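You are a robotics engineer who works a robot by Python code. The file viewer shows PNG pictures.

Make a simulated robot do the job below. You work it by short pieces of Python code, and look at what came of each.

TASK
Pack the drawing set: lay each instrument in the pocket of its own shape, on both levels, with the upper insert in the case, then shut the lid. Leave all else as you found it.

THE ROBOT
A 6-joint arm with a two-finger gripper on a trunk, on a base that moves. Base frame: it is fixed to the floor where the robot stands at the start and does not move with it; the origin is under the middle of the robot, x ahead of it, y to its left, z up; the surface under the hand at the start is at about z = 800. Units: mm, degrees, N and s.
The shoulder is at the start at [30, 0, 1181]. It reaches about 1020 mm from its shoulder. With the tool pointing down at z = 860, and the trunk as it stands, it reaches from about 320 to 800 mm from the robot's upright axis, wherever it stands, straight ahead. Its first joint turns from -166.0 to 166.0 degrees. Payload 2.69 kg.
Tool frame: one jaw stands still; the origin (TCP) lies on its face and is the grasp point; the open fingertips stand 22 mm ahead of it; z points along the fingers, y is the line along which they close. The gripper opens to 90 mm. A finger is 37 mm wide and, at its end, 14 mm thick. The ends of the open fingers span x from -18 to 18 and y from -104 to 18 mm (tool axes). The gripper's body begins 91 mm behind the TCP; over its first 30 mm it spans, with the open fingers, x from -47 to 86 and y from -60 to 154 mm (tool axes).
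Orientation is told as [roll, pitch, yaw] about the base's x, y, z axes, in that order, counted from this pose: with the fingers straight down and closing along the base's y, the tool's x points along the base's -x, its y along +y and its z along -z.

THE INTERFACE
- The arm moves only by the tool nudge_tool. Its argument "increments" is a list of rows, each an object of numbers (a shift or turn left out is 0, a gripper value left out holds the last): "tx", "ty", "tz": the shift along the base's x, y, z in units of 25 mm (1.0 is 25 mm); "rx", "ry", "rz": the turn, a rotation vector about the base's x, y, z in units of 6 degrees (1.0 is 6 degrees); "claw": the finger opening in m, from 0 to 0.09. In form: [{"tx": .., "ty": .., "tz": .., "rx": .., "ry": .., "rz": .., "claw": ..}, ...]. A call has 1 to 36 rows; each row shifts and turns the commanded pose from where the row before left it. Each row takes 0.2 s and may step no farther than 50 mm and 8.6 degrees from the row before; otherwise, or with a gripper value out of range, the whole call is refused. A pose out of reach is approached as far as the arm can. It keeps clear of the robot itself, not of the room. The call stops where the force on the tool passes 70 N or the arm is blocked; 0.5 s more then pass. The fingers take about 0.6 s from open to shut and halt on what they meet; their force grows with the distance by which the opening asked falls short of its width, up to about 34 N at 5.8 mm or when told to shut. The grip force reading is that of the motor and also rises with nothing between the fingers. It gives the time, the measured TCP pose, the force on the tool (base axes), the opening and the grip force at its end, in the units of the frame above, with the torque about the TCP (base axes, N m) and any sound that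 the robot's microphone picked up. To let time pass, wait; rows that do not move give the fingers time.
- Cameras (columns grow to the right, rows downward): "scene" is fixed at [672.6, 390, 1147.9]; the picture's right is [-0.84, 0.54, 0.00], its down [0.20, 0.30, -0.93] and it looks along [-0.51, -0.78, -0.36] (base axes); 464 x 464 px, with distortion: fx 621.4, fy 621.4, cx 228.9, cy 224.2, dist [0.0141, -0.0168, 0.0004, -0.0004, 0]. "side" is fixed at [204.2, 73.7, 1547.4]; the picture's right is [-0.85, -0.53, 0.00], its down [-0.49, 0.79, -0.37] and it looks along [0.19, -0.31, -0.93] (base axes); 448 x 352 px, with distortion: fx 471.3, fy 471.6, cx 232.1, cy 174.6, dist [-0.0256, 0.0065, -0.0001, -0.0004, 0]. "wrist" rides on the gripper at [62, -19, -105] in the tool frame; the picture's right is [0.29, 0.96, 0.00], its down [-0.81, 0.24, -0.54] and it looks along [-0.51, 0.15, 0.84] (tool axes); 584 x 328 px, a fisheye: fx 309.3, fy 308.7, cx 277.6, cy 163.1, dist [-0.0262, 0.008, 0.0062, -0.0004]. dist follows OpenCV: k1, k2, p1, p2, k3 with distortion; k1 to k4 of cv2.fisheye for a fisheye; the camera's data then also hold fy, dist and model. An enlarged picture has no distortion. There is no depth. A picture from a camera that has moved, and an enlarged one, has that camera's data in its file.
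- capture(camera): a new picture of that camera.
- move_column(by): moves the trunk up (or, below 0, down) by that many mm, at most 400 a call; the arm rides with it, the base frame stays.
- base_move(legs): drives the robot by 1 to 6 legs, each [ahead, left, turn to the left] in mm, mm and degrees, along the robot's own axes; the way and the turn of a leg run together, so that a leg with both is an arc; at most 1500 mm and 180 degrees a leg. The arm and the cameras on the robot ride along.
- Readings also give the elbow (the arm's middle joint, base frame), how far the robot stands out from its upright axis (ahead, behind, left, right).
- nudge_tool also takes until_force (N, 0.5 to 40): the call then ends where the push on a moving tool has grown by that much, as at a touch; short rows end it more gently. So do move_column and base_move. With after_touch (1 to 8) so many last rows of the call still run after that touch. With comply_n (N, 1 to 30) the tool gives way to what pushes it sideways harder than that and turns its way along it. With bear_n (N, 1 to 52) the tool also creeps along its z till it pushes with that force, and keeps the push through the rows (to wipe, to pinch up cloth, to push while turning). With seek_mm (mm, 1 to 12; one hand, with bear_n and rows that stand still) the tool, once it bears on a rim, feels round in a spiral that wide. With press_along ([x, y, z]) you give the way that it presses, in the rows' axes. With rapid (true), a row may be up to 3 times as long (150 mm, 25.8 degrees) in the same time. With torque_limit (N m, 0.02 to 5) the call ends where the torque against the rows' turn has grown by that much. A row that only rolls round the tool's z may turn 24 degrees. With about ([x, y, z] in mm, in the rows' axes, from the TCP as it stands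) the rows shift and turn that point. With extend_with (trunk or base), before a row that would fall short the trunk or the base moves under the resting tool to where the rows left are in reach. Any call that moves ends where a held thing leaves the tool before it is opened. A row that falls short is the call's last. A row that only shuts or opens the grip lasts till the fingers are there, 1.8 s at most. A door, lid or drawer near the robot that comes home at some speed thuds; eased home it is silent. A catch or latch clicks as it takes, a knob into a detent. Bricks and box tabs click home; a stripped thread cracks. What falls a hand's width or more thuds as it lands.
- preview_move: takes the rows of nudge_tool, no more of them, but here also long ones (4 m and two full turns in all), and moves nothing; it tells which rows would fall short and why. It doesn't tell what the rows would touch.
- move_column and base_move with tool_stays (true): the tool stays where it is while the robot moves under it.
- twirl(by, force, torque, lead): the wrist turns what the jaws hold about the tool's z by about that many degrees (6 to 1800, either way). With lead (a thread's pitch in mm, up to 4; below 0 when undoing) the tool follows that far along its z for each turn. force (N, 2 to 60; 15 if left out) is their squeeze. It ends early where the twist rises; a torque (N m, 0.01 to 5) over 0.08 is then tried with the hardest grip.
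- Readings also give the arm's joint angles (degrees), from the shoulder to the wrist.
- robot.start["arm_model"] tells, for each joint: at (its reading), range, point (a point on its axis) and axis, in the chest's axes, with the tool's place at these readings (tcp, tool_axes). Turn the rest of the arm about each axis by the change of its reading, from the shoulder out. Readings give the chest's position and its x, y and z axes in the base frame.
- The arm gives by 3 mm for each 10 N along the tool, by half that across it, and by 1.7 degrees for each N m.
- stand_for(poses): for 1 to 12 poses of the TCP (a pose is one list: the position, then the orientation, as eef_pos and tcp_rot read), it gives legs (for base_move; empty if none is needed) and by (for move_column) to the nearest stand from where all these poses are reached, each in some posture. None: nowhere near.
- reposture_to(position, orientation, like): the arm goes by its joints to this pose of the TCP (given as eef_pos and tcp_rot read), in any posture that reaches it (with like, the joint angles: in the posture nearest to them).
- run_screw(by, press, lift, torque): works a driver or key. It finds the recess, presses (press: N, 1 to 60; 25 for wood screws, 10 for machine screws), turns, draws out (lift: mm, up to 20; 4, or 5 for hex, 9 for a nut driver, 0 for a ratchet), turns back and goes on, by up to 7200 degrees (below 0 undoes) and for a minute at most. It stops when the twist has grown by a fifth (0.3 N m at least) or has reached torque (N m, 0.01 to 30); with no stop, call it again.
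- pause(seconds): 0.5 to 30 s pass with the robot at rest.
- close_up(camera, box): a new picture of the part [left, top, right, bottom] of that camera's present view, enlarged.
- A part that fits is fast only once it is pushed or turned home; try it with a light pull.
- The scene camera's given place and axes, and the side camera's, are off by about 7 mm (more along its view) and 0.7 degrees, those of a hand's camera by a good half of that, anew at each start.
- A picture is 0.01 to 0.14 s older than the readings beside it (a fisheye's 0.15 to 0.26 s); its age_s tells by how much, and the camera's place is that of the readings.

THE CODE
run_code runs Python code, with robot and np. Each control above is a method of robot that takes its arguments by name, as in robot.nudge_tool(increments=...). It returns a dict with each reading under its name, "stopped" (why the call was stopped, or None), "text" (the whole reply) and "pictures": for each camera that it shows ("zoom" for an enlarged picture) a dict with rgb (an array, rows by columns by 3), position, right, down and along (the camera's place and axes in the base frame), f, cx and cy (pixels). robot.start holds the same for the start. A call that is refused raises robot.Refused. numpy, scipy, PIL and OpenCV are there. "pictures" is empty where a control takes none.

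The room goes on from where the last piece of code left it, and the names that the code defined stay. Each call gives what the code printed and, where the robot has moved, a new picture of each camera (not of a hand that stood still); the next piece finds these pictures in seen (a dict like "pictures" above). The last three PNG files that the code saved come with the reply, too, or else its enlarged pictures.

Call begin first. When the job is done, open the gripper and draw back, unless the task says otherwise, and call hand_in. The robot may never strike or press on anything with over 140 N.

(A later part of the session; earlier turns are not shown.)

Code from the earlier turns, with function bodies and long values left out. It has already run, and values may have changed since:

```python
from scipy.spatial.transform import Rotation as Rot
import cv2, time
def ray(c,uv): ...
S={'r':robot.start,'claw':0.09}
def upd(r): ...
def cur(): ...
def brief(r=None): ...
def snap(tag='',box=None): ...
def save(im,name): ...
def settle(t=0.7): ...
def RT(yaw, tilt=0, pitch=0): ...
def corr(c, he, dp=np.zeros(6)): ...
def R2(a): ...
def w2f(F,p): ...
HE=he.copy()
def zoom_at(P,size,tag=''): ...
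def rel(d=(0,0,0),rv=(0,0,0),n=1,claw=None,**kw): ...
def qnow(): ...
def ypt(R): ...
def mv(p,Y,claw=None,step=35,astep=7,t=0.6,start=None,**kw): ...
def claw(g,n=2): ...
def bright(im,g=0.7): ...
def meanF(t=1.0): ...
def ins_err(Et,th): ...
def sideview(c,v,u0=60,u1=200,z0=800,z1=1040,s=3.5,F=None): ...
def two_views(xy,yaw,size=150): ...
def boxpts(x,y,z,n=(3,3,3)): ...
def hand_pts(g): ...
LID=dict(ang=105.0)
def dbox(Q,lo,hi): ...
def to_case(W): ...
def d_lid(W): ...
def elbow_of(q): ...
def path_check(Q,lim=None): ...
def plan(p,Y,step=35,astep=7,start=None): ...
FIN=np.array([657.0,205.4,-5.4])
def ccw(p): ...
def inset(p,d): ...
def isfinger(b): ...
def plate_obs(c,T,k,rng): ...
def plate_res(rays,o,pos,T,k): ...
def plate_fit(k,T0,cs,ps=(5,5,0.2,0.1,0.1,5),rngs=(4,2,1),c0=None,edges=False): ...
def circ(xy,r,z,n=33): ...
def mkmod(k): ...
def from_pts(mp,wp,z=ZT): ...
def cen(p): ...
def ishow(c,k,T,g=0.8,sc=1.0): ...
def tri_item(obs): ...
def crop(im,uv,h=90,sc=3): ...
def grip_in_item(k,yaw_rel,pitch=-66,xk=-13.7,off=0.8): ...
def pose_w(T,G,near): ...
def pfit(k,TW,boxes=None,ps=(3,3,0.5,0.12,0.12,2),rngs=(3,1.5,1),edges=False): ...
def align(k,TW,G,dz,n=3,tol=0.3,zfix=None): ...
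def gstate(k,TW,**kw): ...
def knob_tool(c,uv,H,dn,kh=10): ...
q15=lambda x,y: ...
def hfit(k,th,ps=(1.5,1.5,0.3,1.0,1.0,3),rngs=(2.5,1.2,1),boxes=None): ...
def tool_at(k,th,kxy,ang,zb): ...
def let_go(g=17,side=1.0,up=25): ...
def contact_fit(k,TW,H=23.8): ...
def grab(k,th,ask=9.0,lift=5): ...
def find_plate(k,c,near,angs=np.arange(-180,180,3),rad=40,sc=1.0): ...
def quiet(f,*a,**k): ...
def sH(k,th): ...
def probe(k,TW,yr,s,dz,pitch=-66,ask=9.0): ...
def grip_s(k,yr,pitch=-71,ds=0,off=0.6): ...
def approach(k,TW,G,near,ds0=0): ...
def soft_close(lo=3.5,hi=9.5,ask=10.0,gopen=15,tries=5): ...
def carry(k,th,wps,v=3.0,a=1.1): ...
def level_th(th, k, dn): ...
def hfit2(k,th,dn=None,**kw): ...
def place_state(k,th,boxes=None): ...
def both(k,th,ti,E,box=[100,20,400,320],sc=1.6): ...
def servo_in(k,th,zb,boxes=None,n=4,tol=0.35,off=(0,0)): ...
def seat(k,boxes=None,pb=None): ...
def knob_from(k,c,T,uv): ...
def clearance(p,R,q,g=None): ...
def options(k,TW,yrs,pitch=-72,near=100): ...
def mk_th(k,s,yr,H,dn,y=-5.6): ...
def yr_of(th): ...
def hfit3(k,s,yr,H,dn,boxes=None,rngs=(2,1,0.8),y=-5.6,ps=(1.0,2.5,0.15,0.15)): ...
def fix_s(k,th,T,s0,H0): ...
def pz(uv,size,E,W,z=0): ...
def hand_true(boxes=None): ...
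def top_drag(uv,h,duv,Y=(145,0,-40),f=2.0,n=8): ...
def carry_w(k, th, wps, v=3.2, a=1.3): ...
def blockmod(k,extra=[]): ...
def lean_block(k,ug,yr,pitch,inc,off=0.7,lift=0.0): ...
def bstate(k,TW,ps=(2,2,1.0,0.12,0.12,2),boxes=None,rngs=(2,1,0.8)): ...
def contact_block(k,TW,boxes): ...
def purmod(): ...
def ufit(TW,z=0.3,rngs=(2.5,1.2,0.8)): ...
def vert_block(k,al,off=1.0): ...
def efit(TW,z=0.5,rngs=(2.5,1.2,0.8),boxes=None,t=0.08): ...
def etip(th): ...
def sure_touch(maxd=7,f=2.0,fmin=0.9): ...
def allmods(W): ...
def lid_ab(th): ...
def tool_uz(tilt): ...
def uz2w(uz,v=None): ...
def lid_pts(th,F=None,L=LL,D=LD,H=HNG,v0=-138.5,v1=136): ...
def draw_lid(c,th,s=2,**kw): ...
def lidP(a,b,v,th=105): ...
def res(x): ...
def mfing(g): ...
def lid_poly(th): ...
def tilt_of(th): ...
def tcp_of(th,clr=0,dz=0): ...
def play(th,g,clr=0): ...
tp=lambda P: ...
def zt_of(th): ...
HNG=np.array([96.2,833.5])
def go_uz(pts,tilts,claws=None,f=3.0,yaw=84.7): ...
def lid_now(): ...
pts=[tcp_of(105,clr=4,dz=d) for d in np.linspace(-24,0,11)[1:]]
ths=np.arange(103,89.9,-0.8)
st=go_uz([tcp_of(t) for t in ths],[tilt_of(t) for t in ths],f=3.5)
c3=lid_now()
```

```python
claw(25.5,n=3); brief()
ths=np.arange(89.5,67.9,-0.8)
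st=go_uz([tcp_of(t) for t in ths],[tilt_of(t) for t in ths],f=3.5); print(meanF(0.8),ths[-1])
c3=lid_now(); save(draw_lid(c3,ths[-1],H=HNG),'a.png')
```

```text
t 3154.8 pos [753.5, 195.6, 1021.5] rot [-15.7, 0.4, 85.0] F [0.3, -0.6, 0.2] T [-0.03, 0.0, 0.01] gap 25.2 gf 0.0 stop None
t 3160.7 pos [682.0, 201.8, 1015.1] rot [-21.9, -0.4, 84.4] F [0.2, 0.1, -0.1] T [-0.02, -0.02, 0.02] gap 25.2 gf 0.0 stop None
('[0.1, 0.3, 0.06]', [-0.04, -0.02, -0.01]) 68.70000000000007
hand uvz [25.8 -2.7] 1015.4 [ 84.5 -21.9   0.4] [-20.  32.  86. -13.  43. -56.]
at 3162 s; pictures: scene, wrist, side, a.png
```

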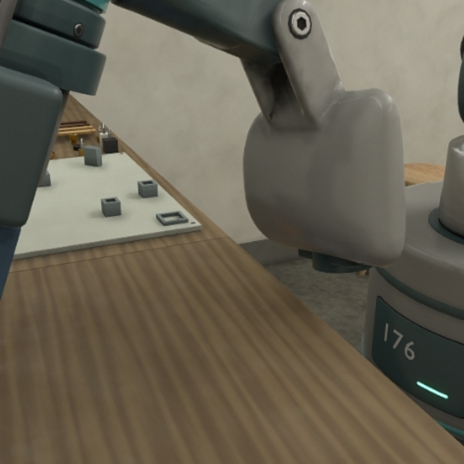

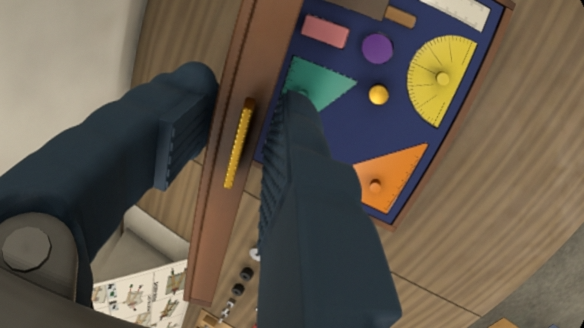

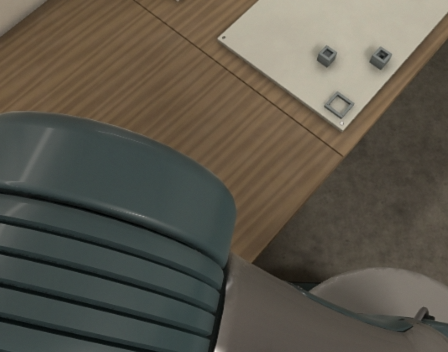

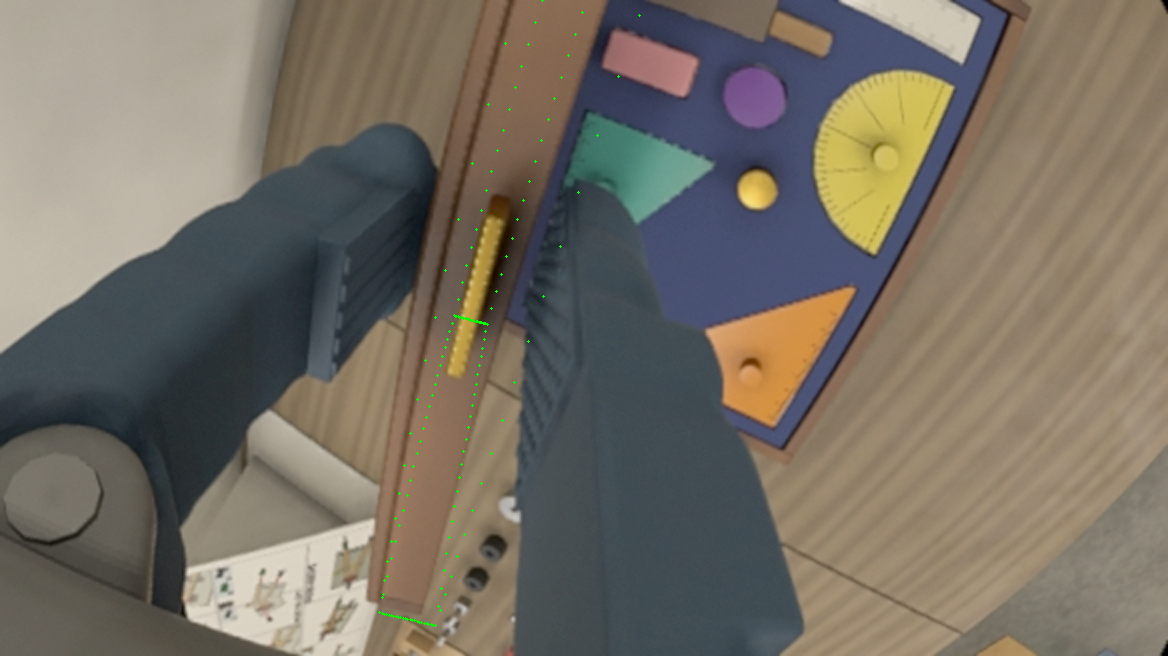

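```python
ths=np.arange(68,44.9,-0.8)
st=go_uz([tcp_of(t) for t in ths],[tilt_of(t) for t in ths],f=3.5); print(meanF(0.8),ths[-1])
c3=lid_now(); save(draw_lid(c3,ths[-1],H=HNG),'a.png')
```

```text
t 3167.7 pos [611.1, 206.1, 980.3] rot [-32.8, 0.1, 85.0] F [-0.9, -0.1, -0.6] T [0.0, 0.0, -0.05] gap 25.2 gf 0.0 stop None
('[-0.83, 0.07, 0.0]', [0.0, 0.0, 0.01]) 45.60000000000008
hand uvz [-45.7  -3.4] 979.6 [ 84.8 -32.7   0. ] [-26.  24. 109. -43.  24. -22.]
at 3169 s; pictures: scene, wrist, side, a.png
```

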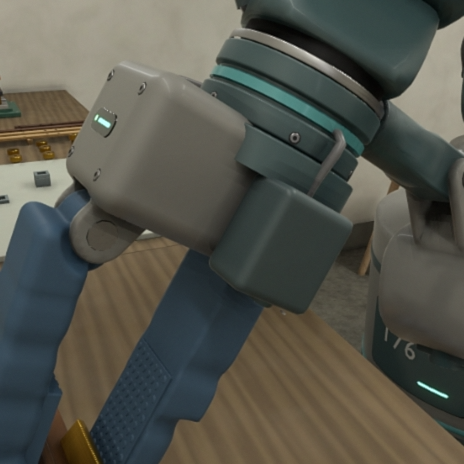

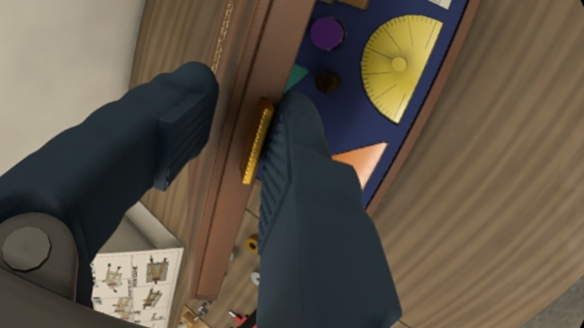

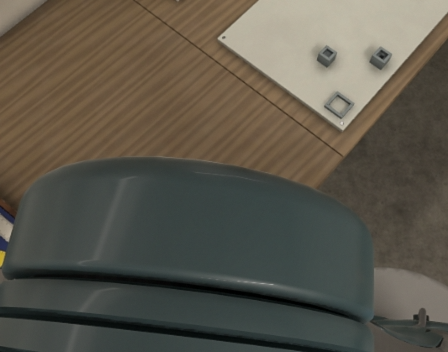

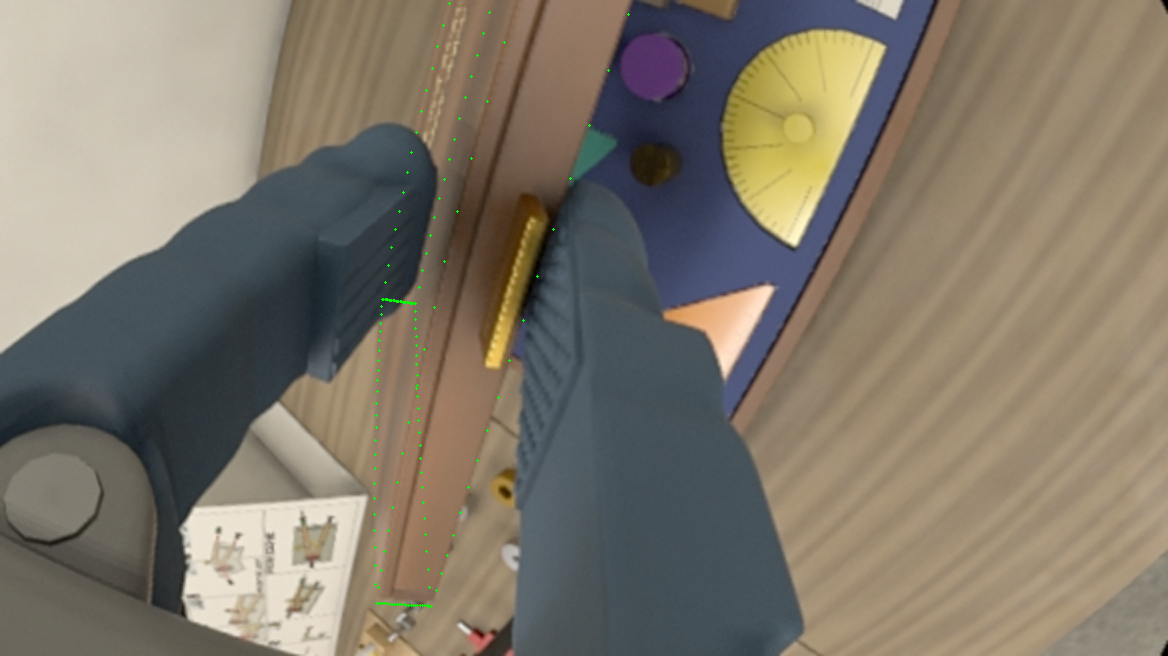

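```python
claw(62,n=3); brief()
ths=np.arange(45,17.9,-0.8)
st=go_uz([tcp_of(t) for t in ths],[tilt_of(t) for t in ths],f=3.5); print(meanF(0.8),ths[-1])
c3=lid_now(); save(draw_lid(c3,ths[-1],H=HNG),'a.png')
```

```text
t 3169.9 pos [611.0, 206.2, 979.8] rot [-32.9, -0.3, 85.0] F [-0.4, -0.1, -0.5] T [-0.03, 0.02, -0.01] gap 62.7 gf 0.1 stop None
t 3177.4 pos [558.4, 213.4, 905.5] rot [-35.0, 0.2, 84.6] F [-2.2, 0.9, -0.9] T [-0.02, 0.0, 0.0] gap 62.7 gf 0.0 stop None
('[-1.8, -0.22, -0.54]', [-0.02, 0.01, 0.02]) 18.600000000000094
hand uvz [-99.2  -2.1] 906.1 [ 84.6 -35.   -0.1] [-30.  27. 121. -84.  20.  23.]
at 3178 s; pictures: scene, wrist, side, a.png
```

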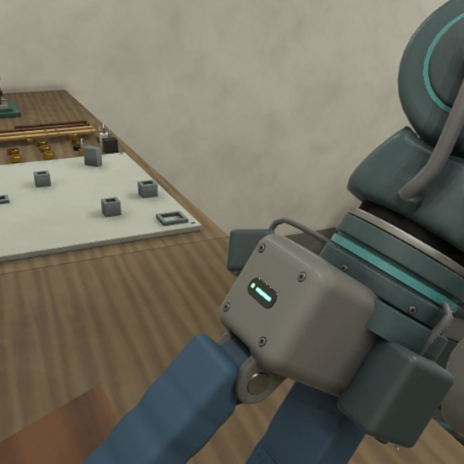

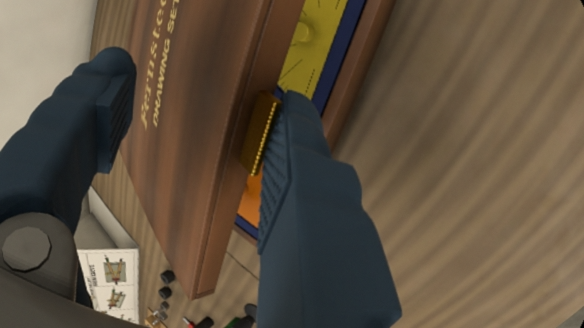

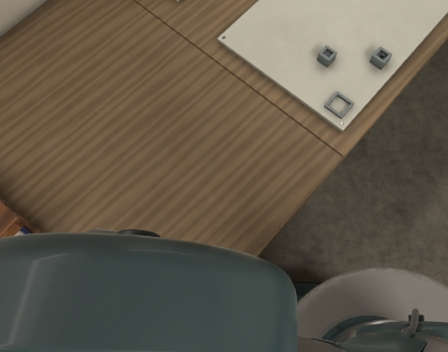

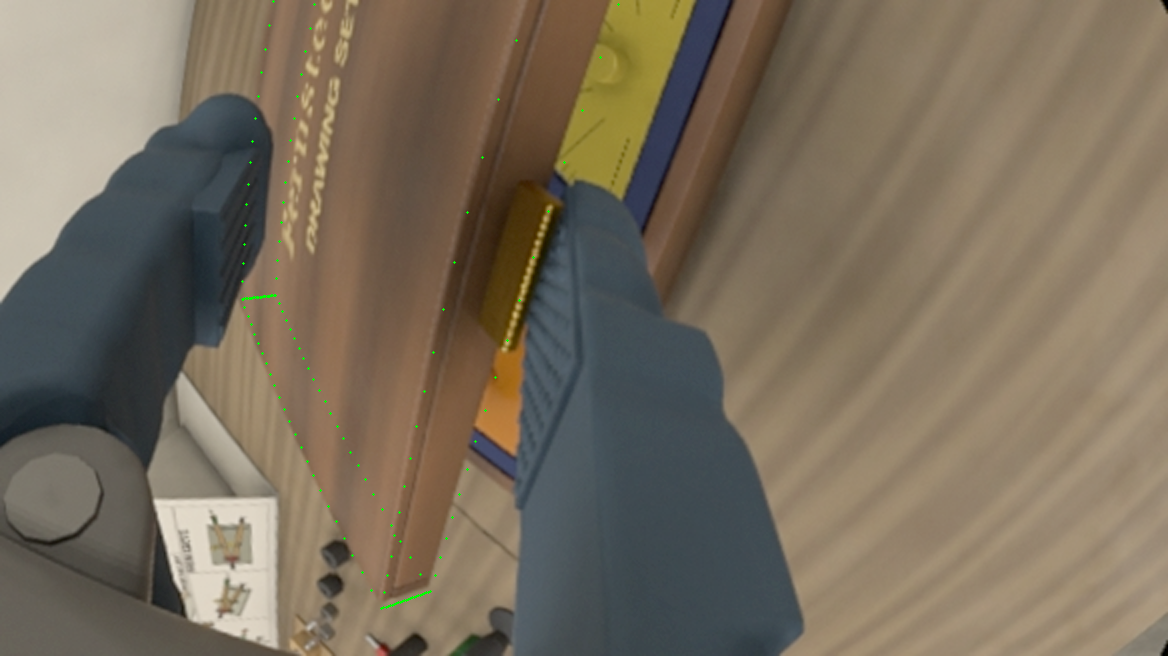

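```python
def tabpos(c,px):
    d=ray(c,[(px[0]/2-.25,px[1]/2-.25)])[0]; o=c['R'].T@(c['position']-c['P']); dd=c['R'].T@d
    print([np.round(o+dd*(x-o[0])/dd[0],1).tolist() for x in (15,17,19)])
tabpos(c3,(561,205))
def tilt_of(th): return float(np.interp(th,[0,20,45,60,82,105],[-35,-35,-33,-26,-16,-16]))
ths=np.arange(18,5.9,-0.6)
st=go_uz([tcp_of(t) for t in ths],[tilt_of(t) for t in ths],f=3.0); print(meanF(0.8),ths[-1])
c3=lid_now(); save(draw_lid(c3,ths[-1],H=HNG),'a.png')
```

```text
[[15.0, -0.8, 7.2], [17.0, -1.5, 1.7], [19.0, -2.1, -3.7]]
t 3182.9 pos [544.1, 213.2, 864.9] rot [-34.5, 0.0, 84.6] F [-1.6, 0.2, -1.6] T [-0.01, -0.02, 0.02] gap 62.7 gf 0.1 stop None
('[-0.62, -0.4, -1.32]', [-0.03, 0.0, -0.01]) 5.999999999999972
hand uvz [-113.    -2.3] 865.6 [ 84.6 -34.5   0. ] [-31.  30. 124. -99.  20.  40.]
at 3184 s; pictures: scene, wrist, side, a.png
```

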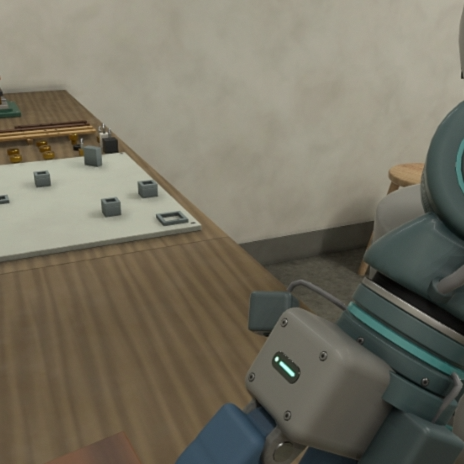

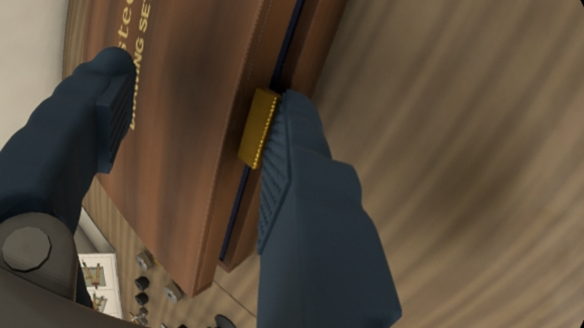

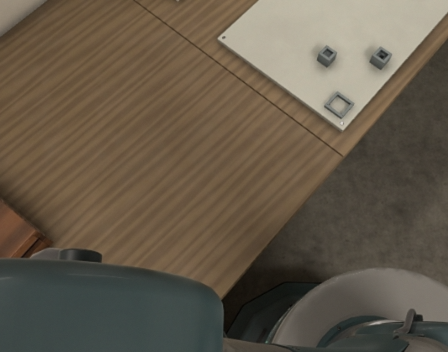

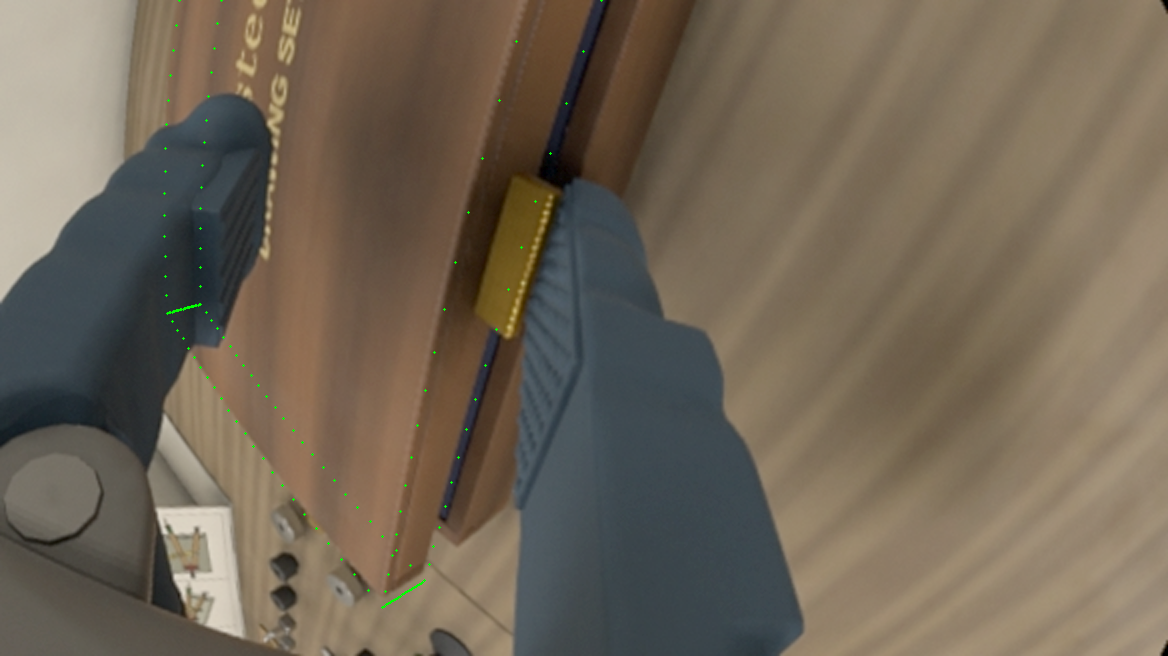

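```python
tabpos(c3,(560,193))
ths=np.arange(5.7,-1.3,-0.25)
st=go_uz([tcp_of(t) for t in ths],[tilt_of(t) for t in ths],f=3.0); print(S['r']['text']); print(meanF(0.8),ths[-1])
c3=lid_now(); save(draw_lid(c3,0,H=HNG),'a.png')
```

```text
[[15.0, -0.9, 14.1], [17.0, -1.6, 8.3], [19.0, -2.3, 2.5]]
t 3187.1 pos [541.5, 215.2, 857.2] rot [-35.2, 0.0, 84.6] F [-1.6, -1.2, -1.2] T [0.02, 0.02, 0.0] gap 62.7 gf 0.0 stop stopped in row 15: the force on the tool changed by as much as was asked; the commanded pose now lies on the row's line, as far along as the tool got
t: 3187.1
eef_pos: [541.5, 215.2, 857.2]
tcp_rot: [-35.2, 0.0, 84.6]
ft_force: [-1.6, -1.2, -1.2]
torque: [0.02, 0.02, 0.0]
finger_gap: 62.7
grasp_force: 0.0
joint angles: [-31.3, 31.5, 0.0, 124.2, -104.2, 20.7, 46.5]
elbow: [243.2, 128.6, 1380.2]
joints allow a turn about the tool's z of: [120.0, -220.0]
trunk travel left (down, up): [-123.0, 417.0]
robot x, y, heading: [-1.0, 0.2, -0.1]
stands out: [614.0, 270.0, 290.0, 270.0]
chest position: [3.0, 2.0, 1053.2]
chest axes: [[1.0, -0.0001, -0.0025], [0.0001, 1.0, -0.0012], [0.0025, 0.0012, 1.0]]
stopped in row 15: the force on the tool changed by as much as was asked; the commanded pose now lies on the row's line, as far along as the tool got
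('[-1.14, -0.52, -0.78]', [0.0, 0.01, 0.0]) -1.0499999999999998
hand uvz [-116.7   -2.4] 857.4 [ 84.6 -35.1   0. ] [ -31.   32.  124. -104.   21.   46.]
at 3188 s; pictures: scene, wrist, side, a.png
```

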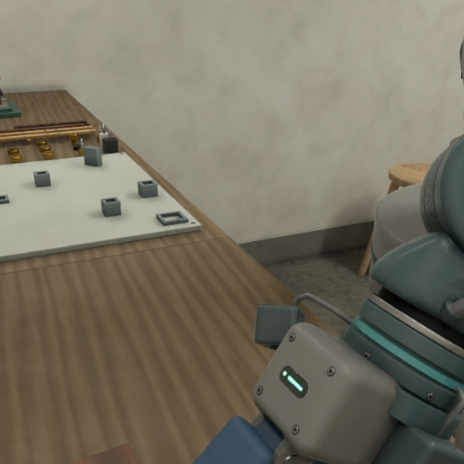

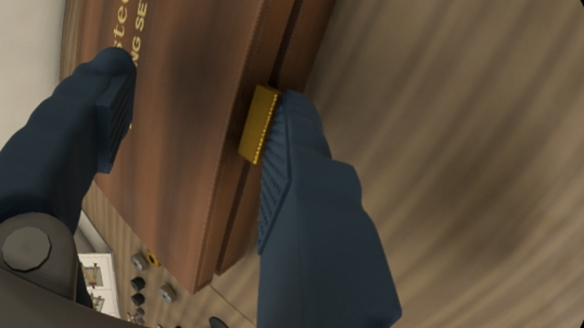

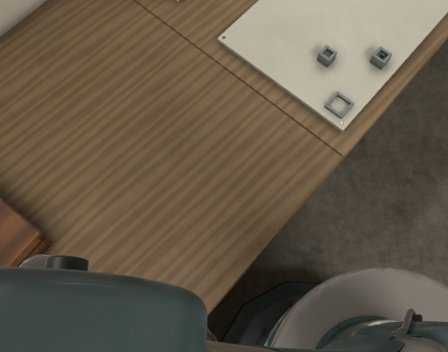

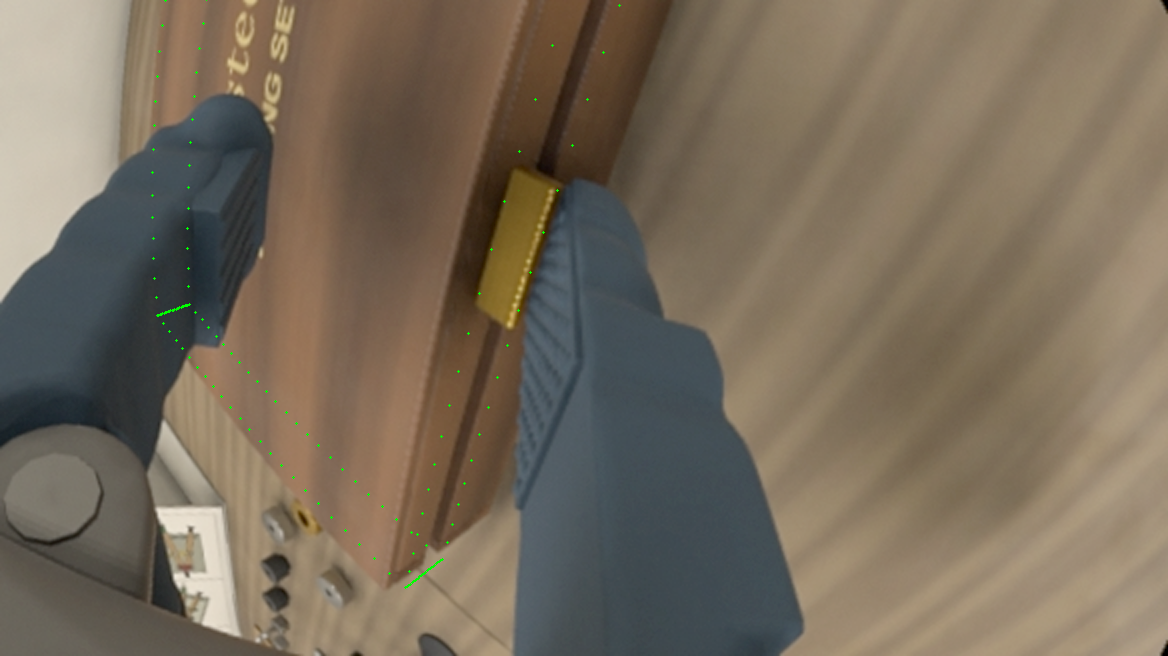

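```python
tabpos(c3,(560,184))
r=rel((0,0,-13),n=18,until_force=3.5); brief(); print(meanF(0.8))
c3=lid_now(); save(draw_lid(c3,0,H=HNG),'a.png')
```

```text
[[15.0, -0.9, 19.9], [17.0, -1.5, 13.8], [19.0, -2.2, 7.8]]
t 3190.4 pos [540.2, 215.4, 851.5] rot [-35.0, 0.0, 84.7] F [-2.1, -0.3, -1.6] T [-0.03, 0.02, 0.04] gap 62.7 gf 0.0 stop stopped in row 10: the force on the tool changed by as much as was asked; the commanded pose now lies on the row's line, as far along as the tool got
('[-1.29, -0.49, -1.11]', [-0.01, -0.02, 0.02])
hand uvz [-116.8   -2.6] 852.0 [ 84.6 -35.    0.1] [ -31.   32.  124. -106.   21.   48.]
at 3191 s; pictures: scene, wrist, side, a.png
```

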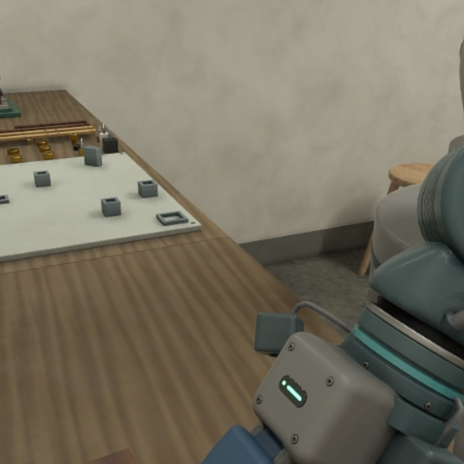

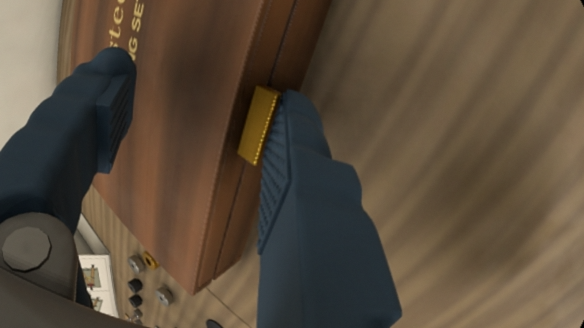

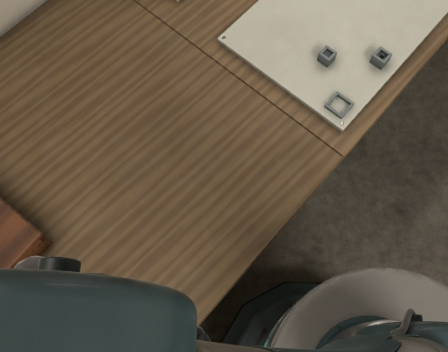

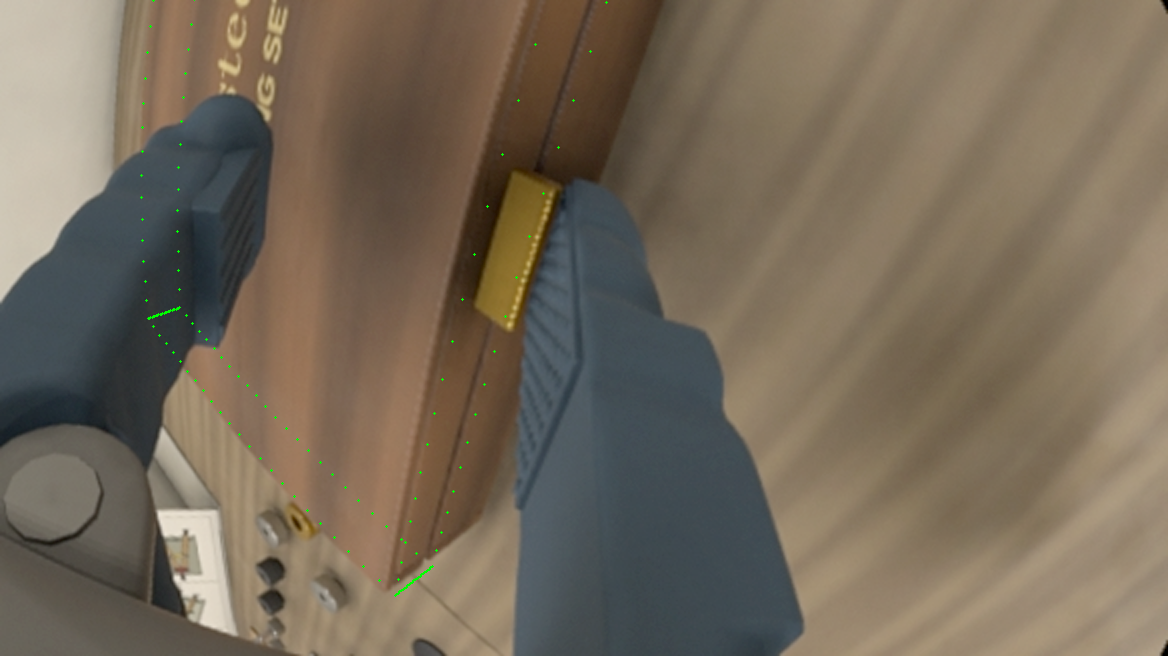

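```python
U3=np.r_[R2(FIN[2])@[1,0],0]
r=rel(-1.2*U3+[0,0,-9],n=14,until_force=5); brief(); print(meanF(0.8))
c3=lid_now(); save(draw_lid(c3,0,H=HNG),'a.png')
```

```text
t 3194.7 pos [540.1, 214.4, 842.4] rot [-35.1, -0.1, 84.6] F [0.5, 0.8, 0.2] T [-0.02, 0.02, -0.01] gap 62.7 gf 0.1 stop None
('[-0.2, -0.16, -0.3]', [-0.04, -0.03, 0.0])
hand uvz [-117.7   -2.6] 843.2 [ 84.6 -35.1   0.1] [ -31.   33.  124. -109.   21.   52.]
at 3196 s; pictures: scene, wrist, side, a.png
```

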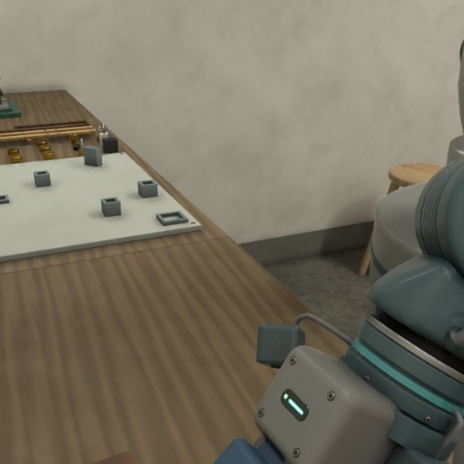

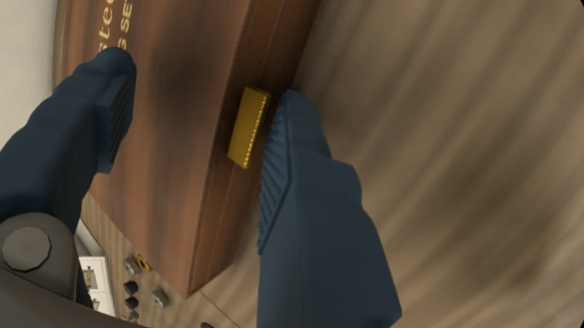

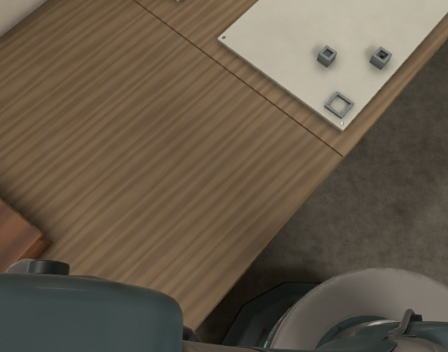

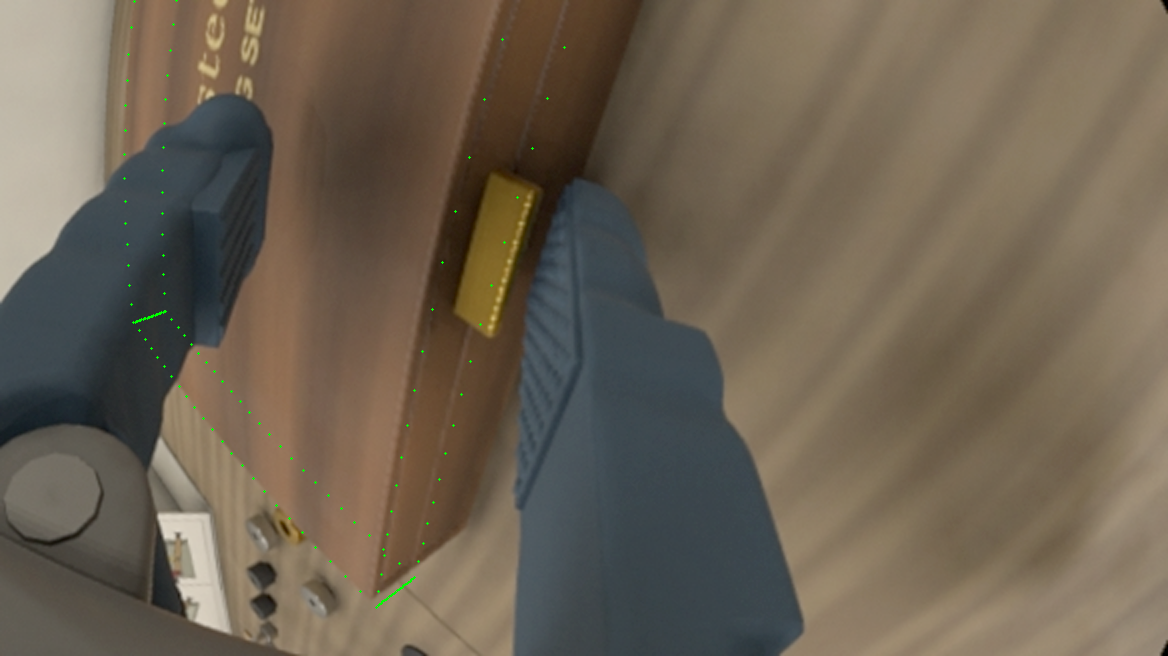

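```python
p,R=cur()
r=rel(-12*U3+[0,0,6],n=6,until_force=5); brief()
r=rel(-45*R[:,2],n=10,until_force=5); brief(); settle(0.6)
LID['ang']=0.0
c3=lid_now()
z1=zoom_at(uz2w([-98,833],-50),70); save(bright(z1['rgb'],0.6),'a.png')
z2=zoom_at(uz2w([-98,833],90),110); save(bright(z2['rgb'],0.6),'b.png')
```

```text
t 3197.3 pos [528.0, 216.6, 850.9] rot [-35.1, -0.1, 84.6] F [0.5, -0.3, -0.2] T [-0.01, 0.01, -0.01] gap 62.7 gf 0.1 stop None
t 3200.3 pos [503.1, 217.4, 886.8] rot [-35.1, -0.1, 84.6] F [-0.8, 0.6, 0.3] T [0.01, -0.01, 0.0] gap 62.7 gf 0.0 stop None
hand uvz [-154.8   -2.3] 887.4 [ 84.6 -35.1   0.2] [-34.  25. 129. -98.  22.  43.]
at 3201 s; pictures: scene, wrist, side, a.png, b.png
```

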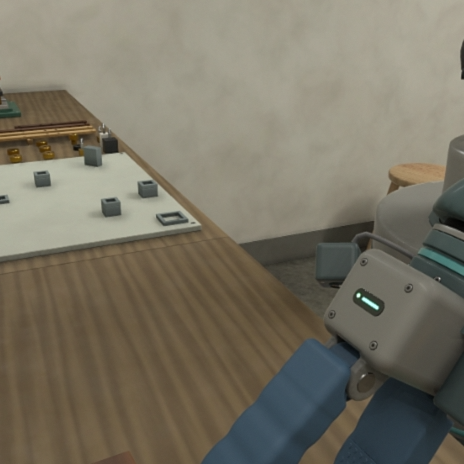

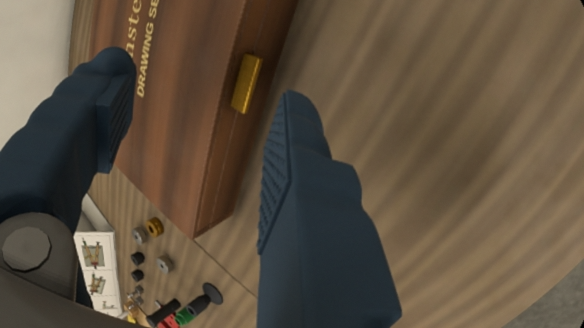

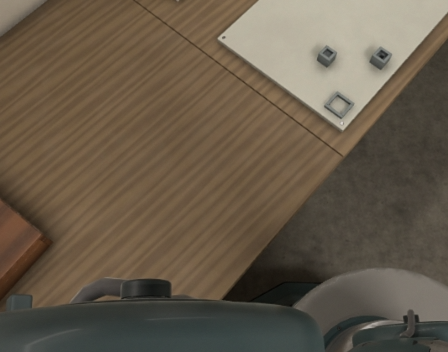

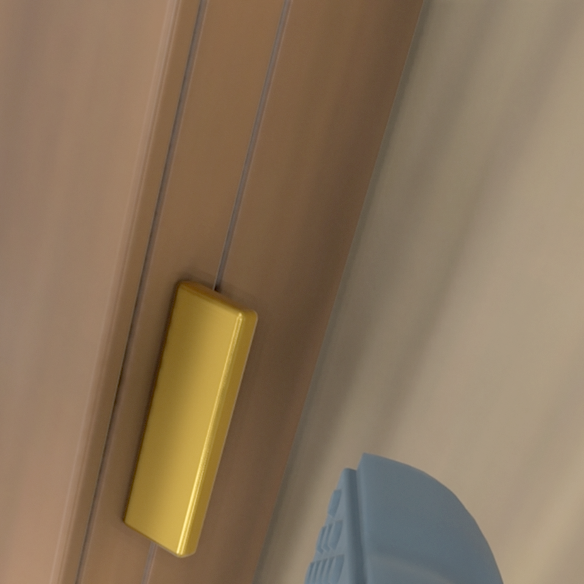

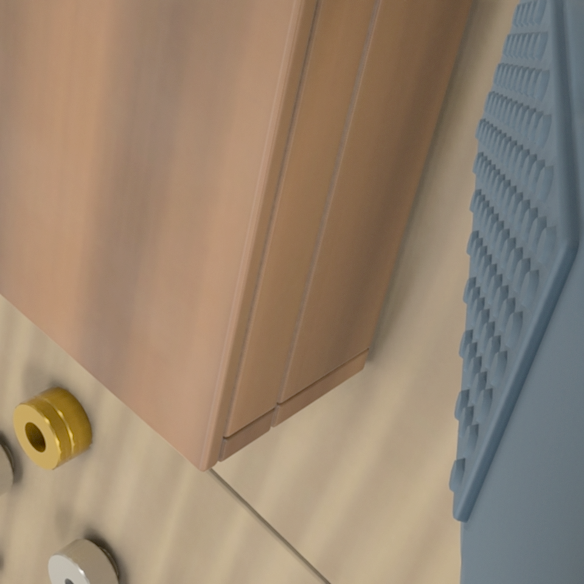

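```python
mv([505,205,960],[84.6,-10,0],step=8,astep=2,claw=0.085); brief()
mv([560,-60,1070],[84.6,0,0],step=18,astep=3); brief(); settle(1.0)
c3=lid_now(); save(bright(cv2.resize(c3['rgb'],None,fx=2,fy=2,interpolation=cv2.INTER_CUBIC),0.7),'a.png')
```

```text
t 3204.6 pos [504.0, 205.7, 957.9] rot [-10.1, 0.0, 84.7] F [0.6, 0.4, -0.3] T [0.01, 0.02, -0.02] gap 85.4 gf 0.0 stop None
t 3209.8 pos [558.1, -59.1, 1071.1] rot [-0.1, 0.2, 84.6] F [-1.0, 0.2, -0.1] T [0.01, -0.01, 0.01] gap 85.4 gf 0.1 stop None
hand uvz [ -72.9 -274.1] 1071.1 [84.6 -0.1 -0.1] [  6.  19.  94.  -0.  66. -91.]
at 3211 s; pictures: scene, wrist, side, a.png
```

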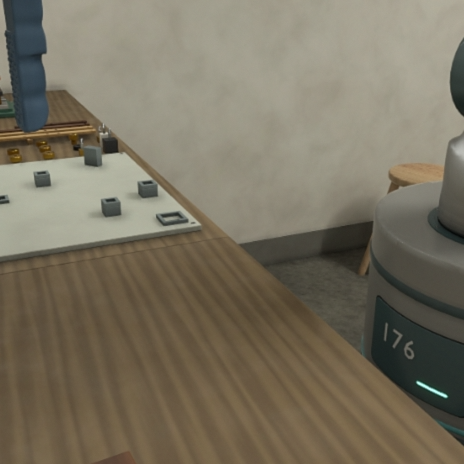

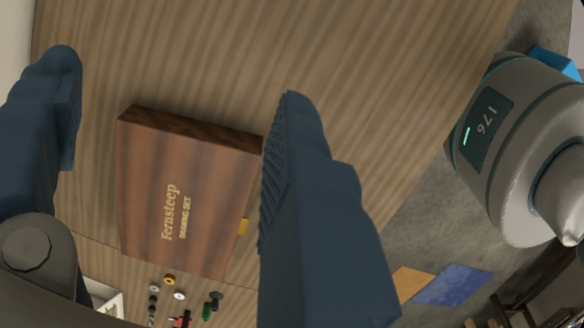

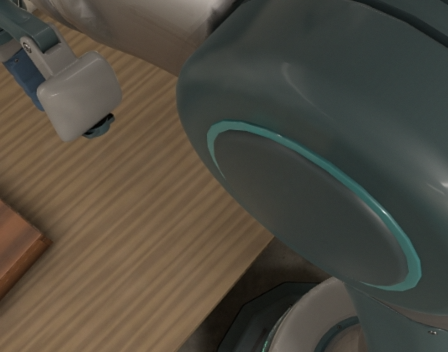

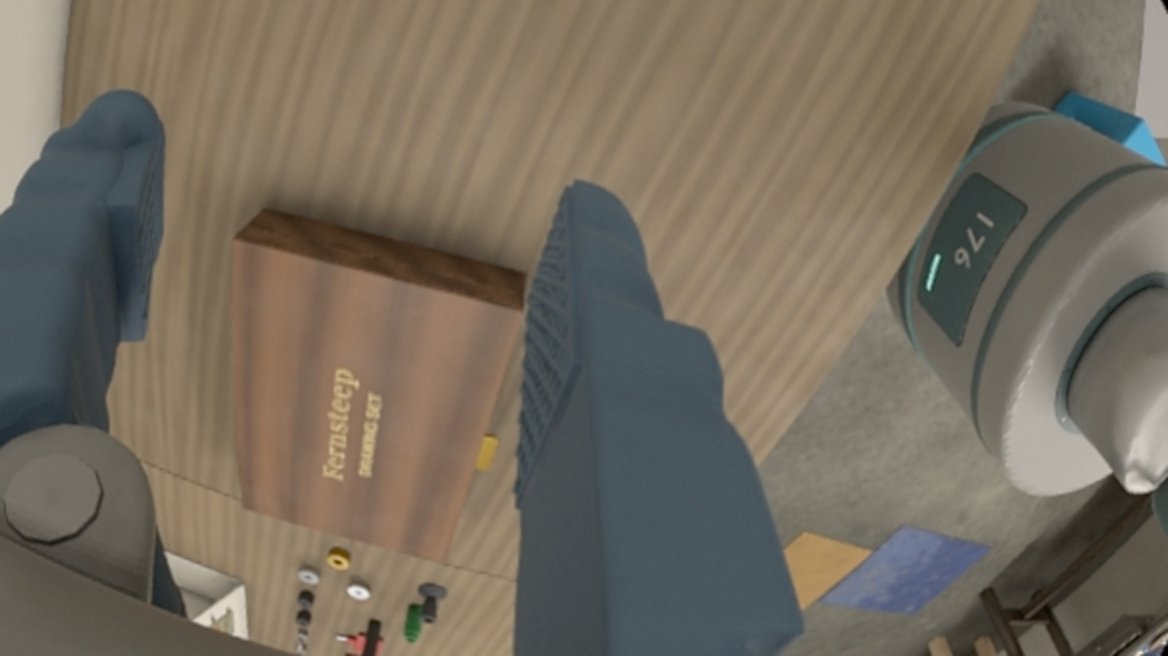

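Request:
hand_in()

```text
Handed in.
```

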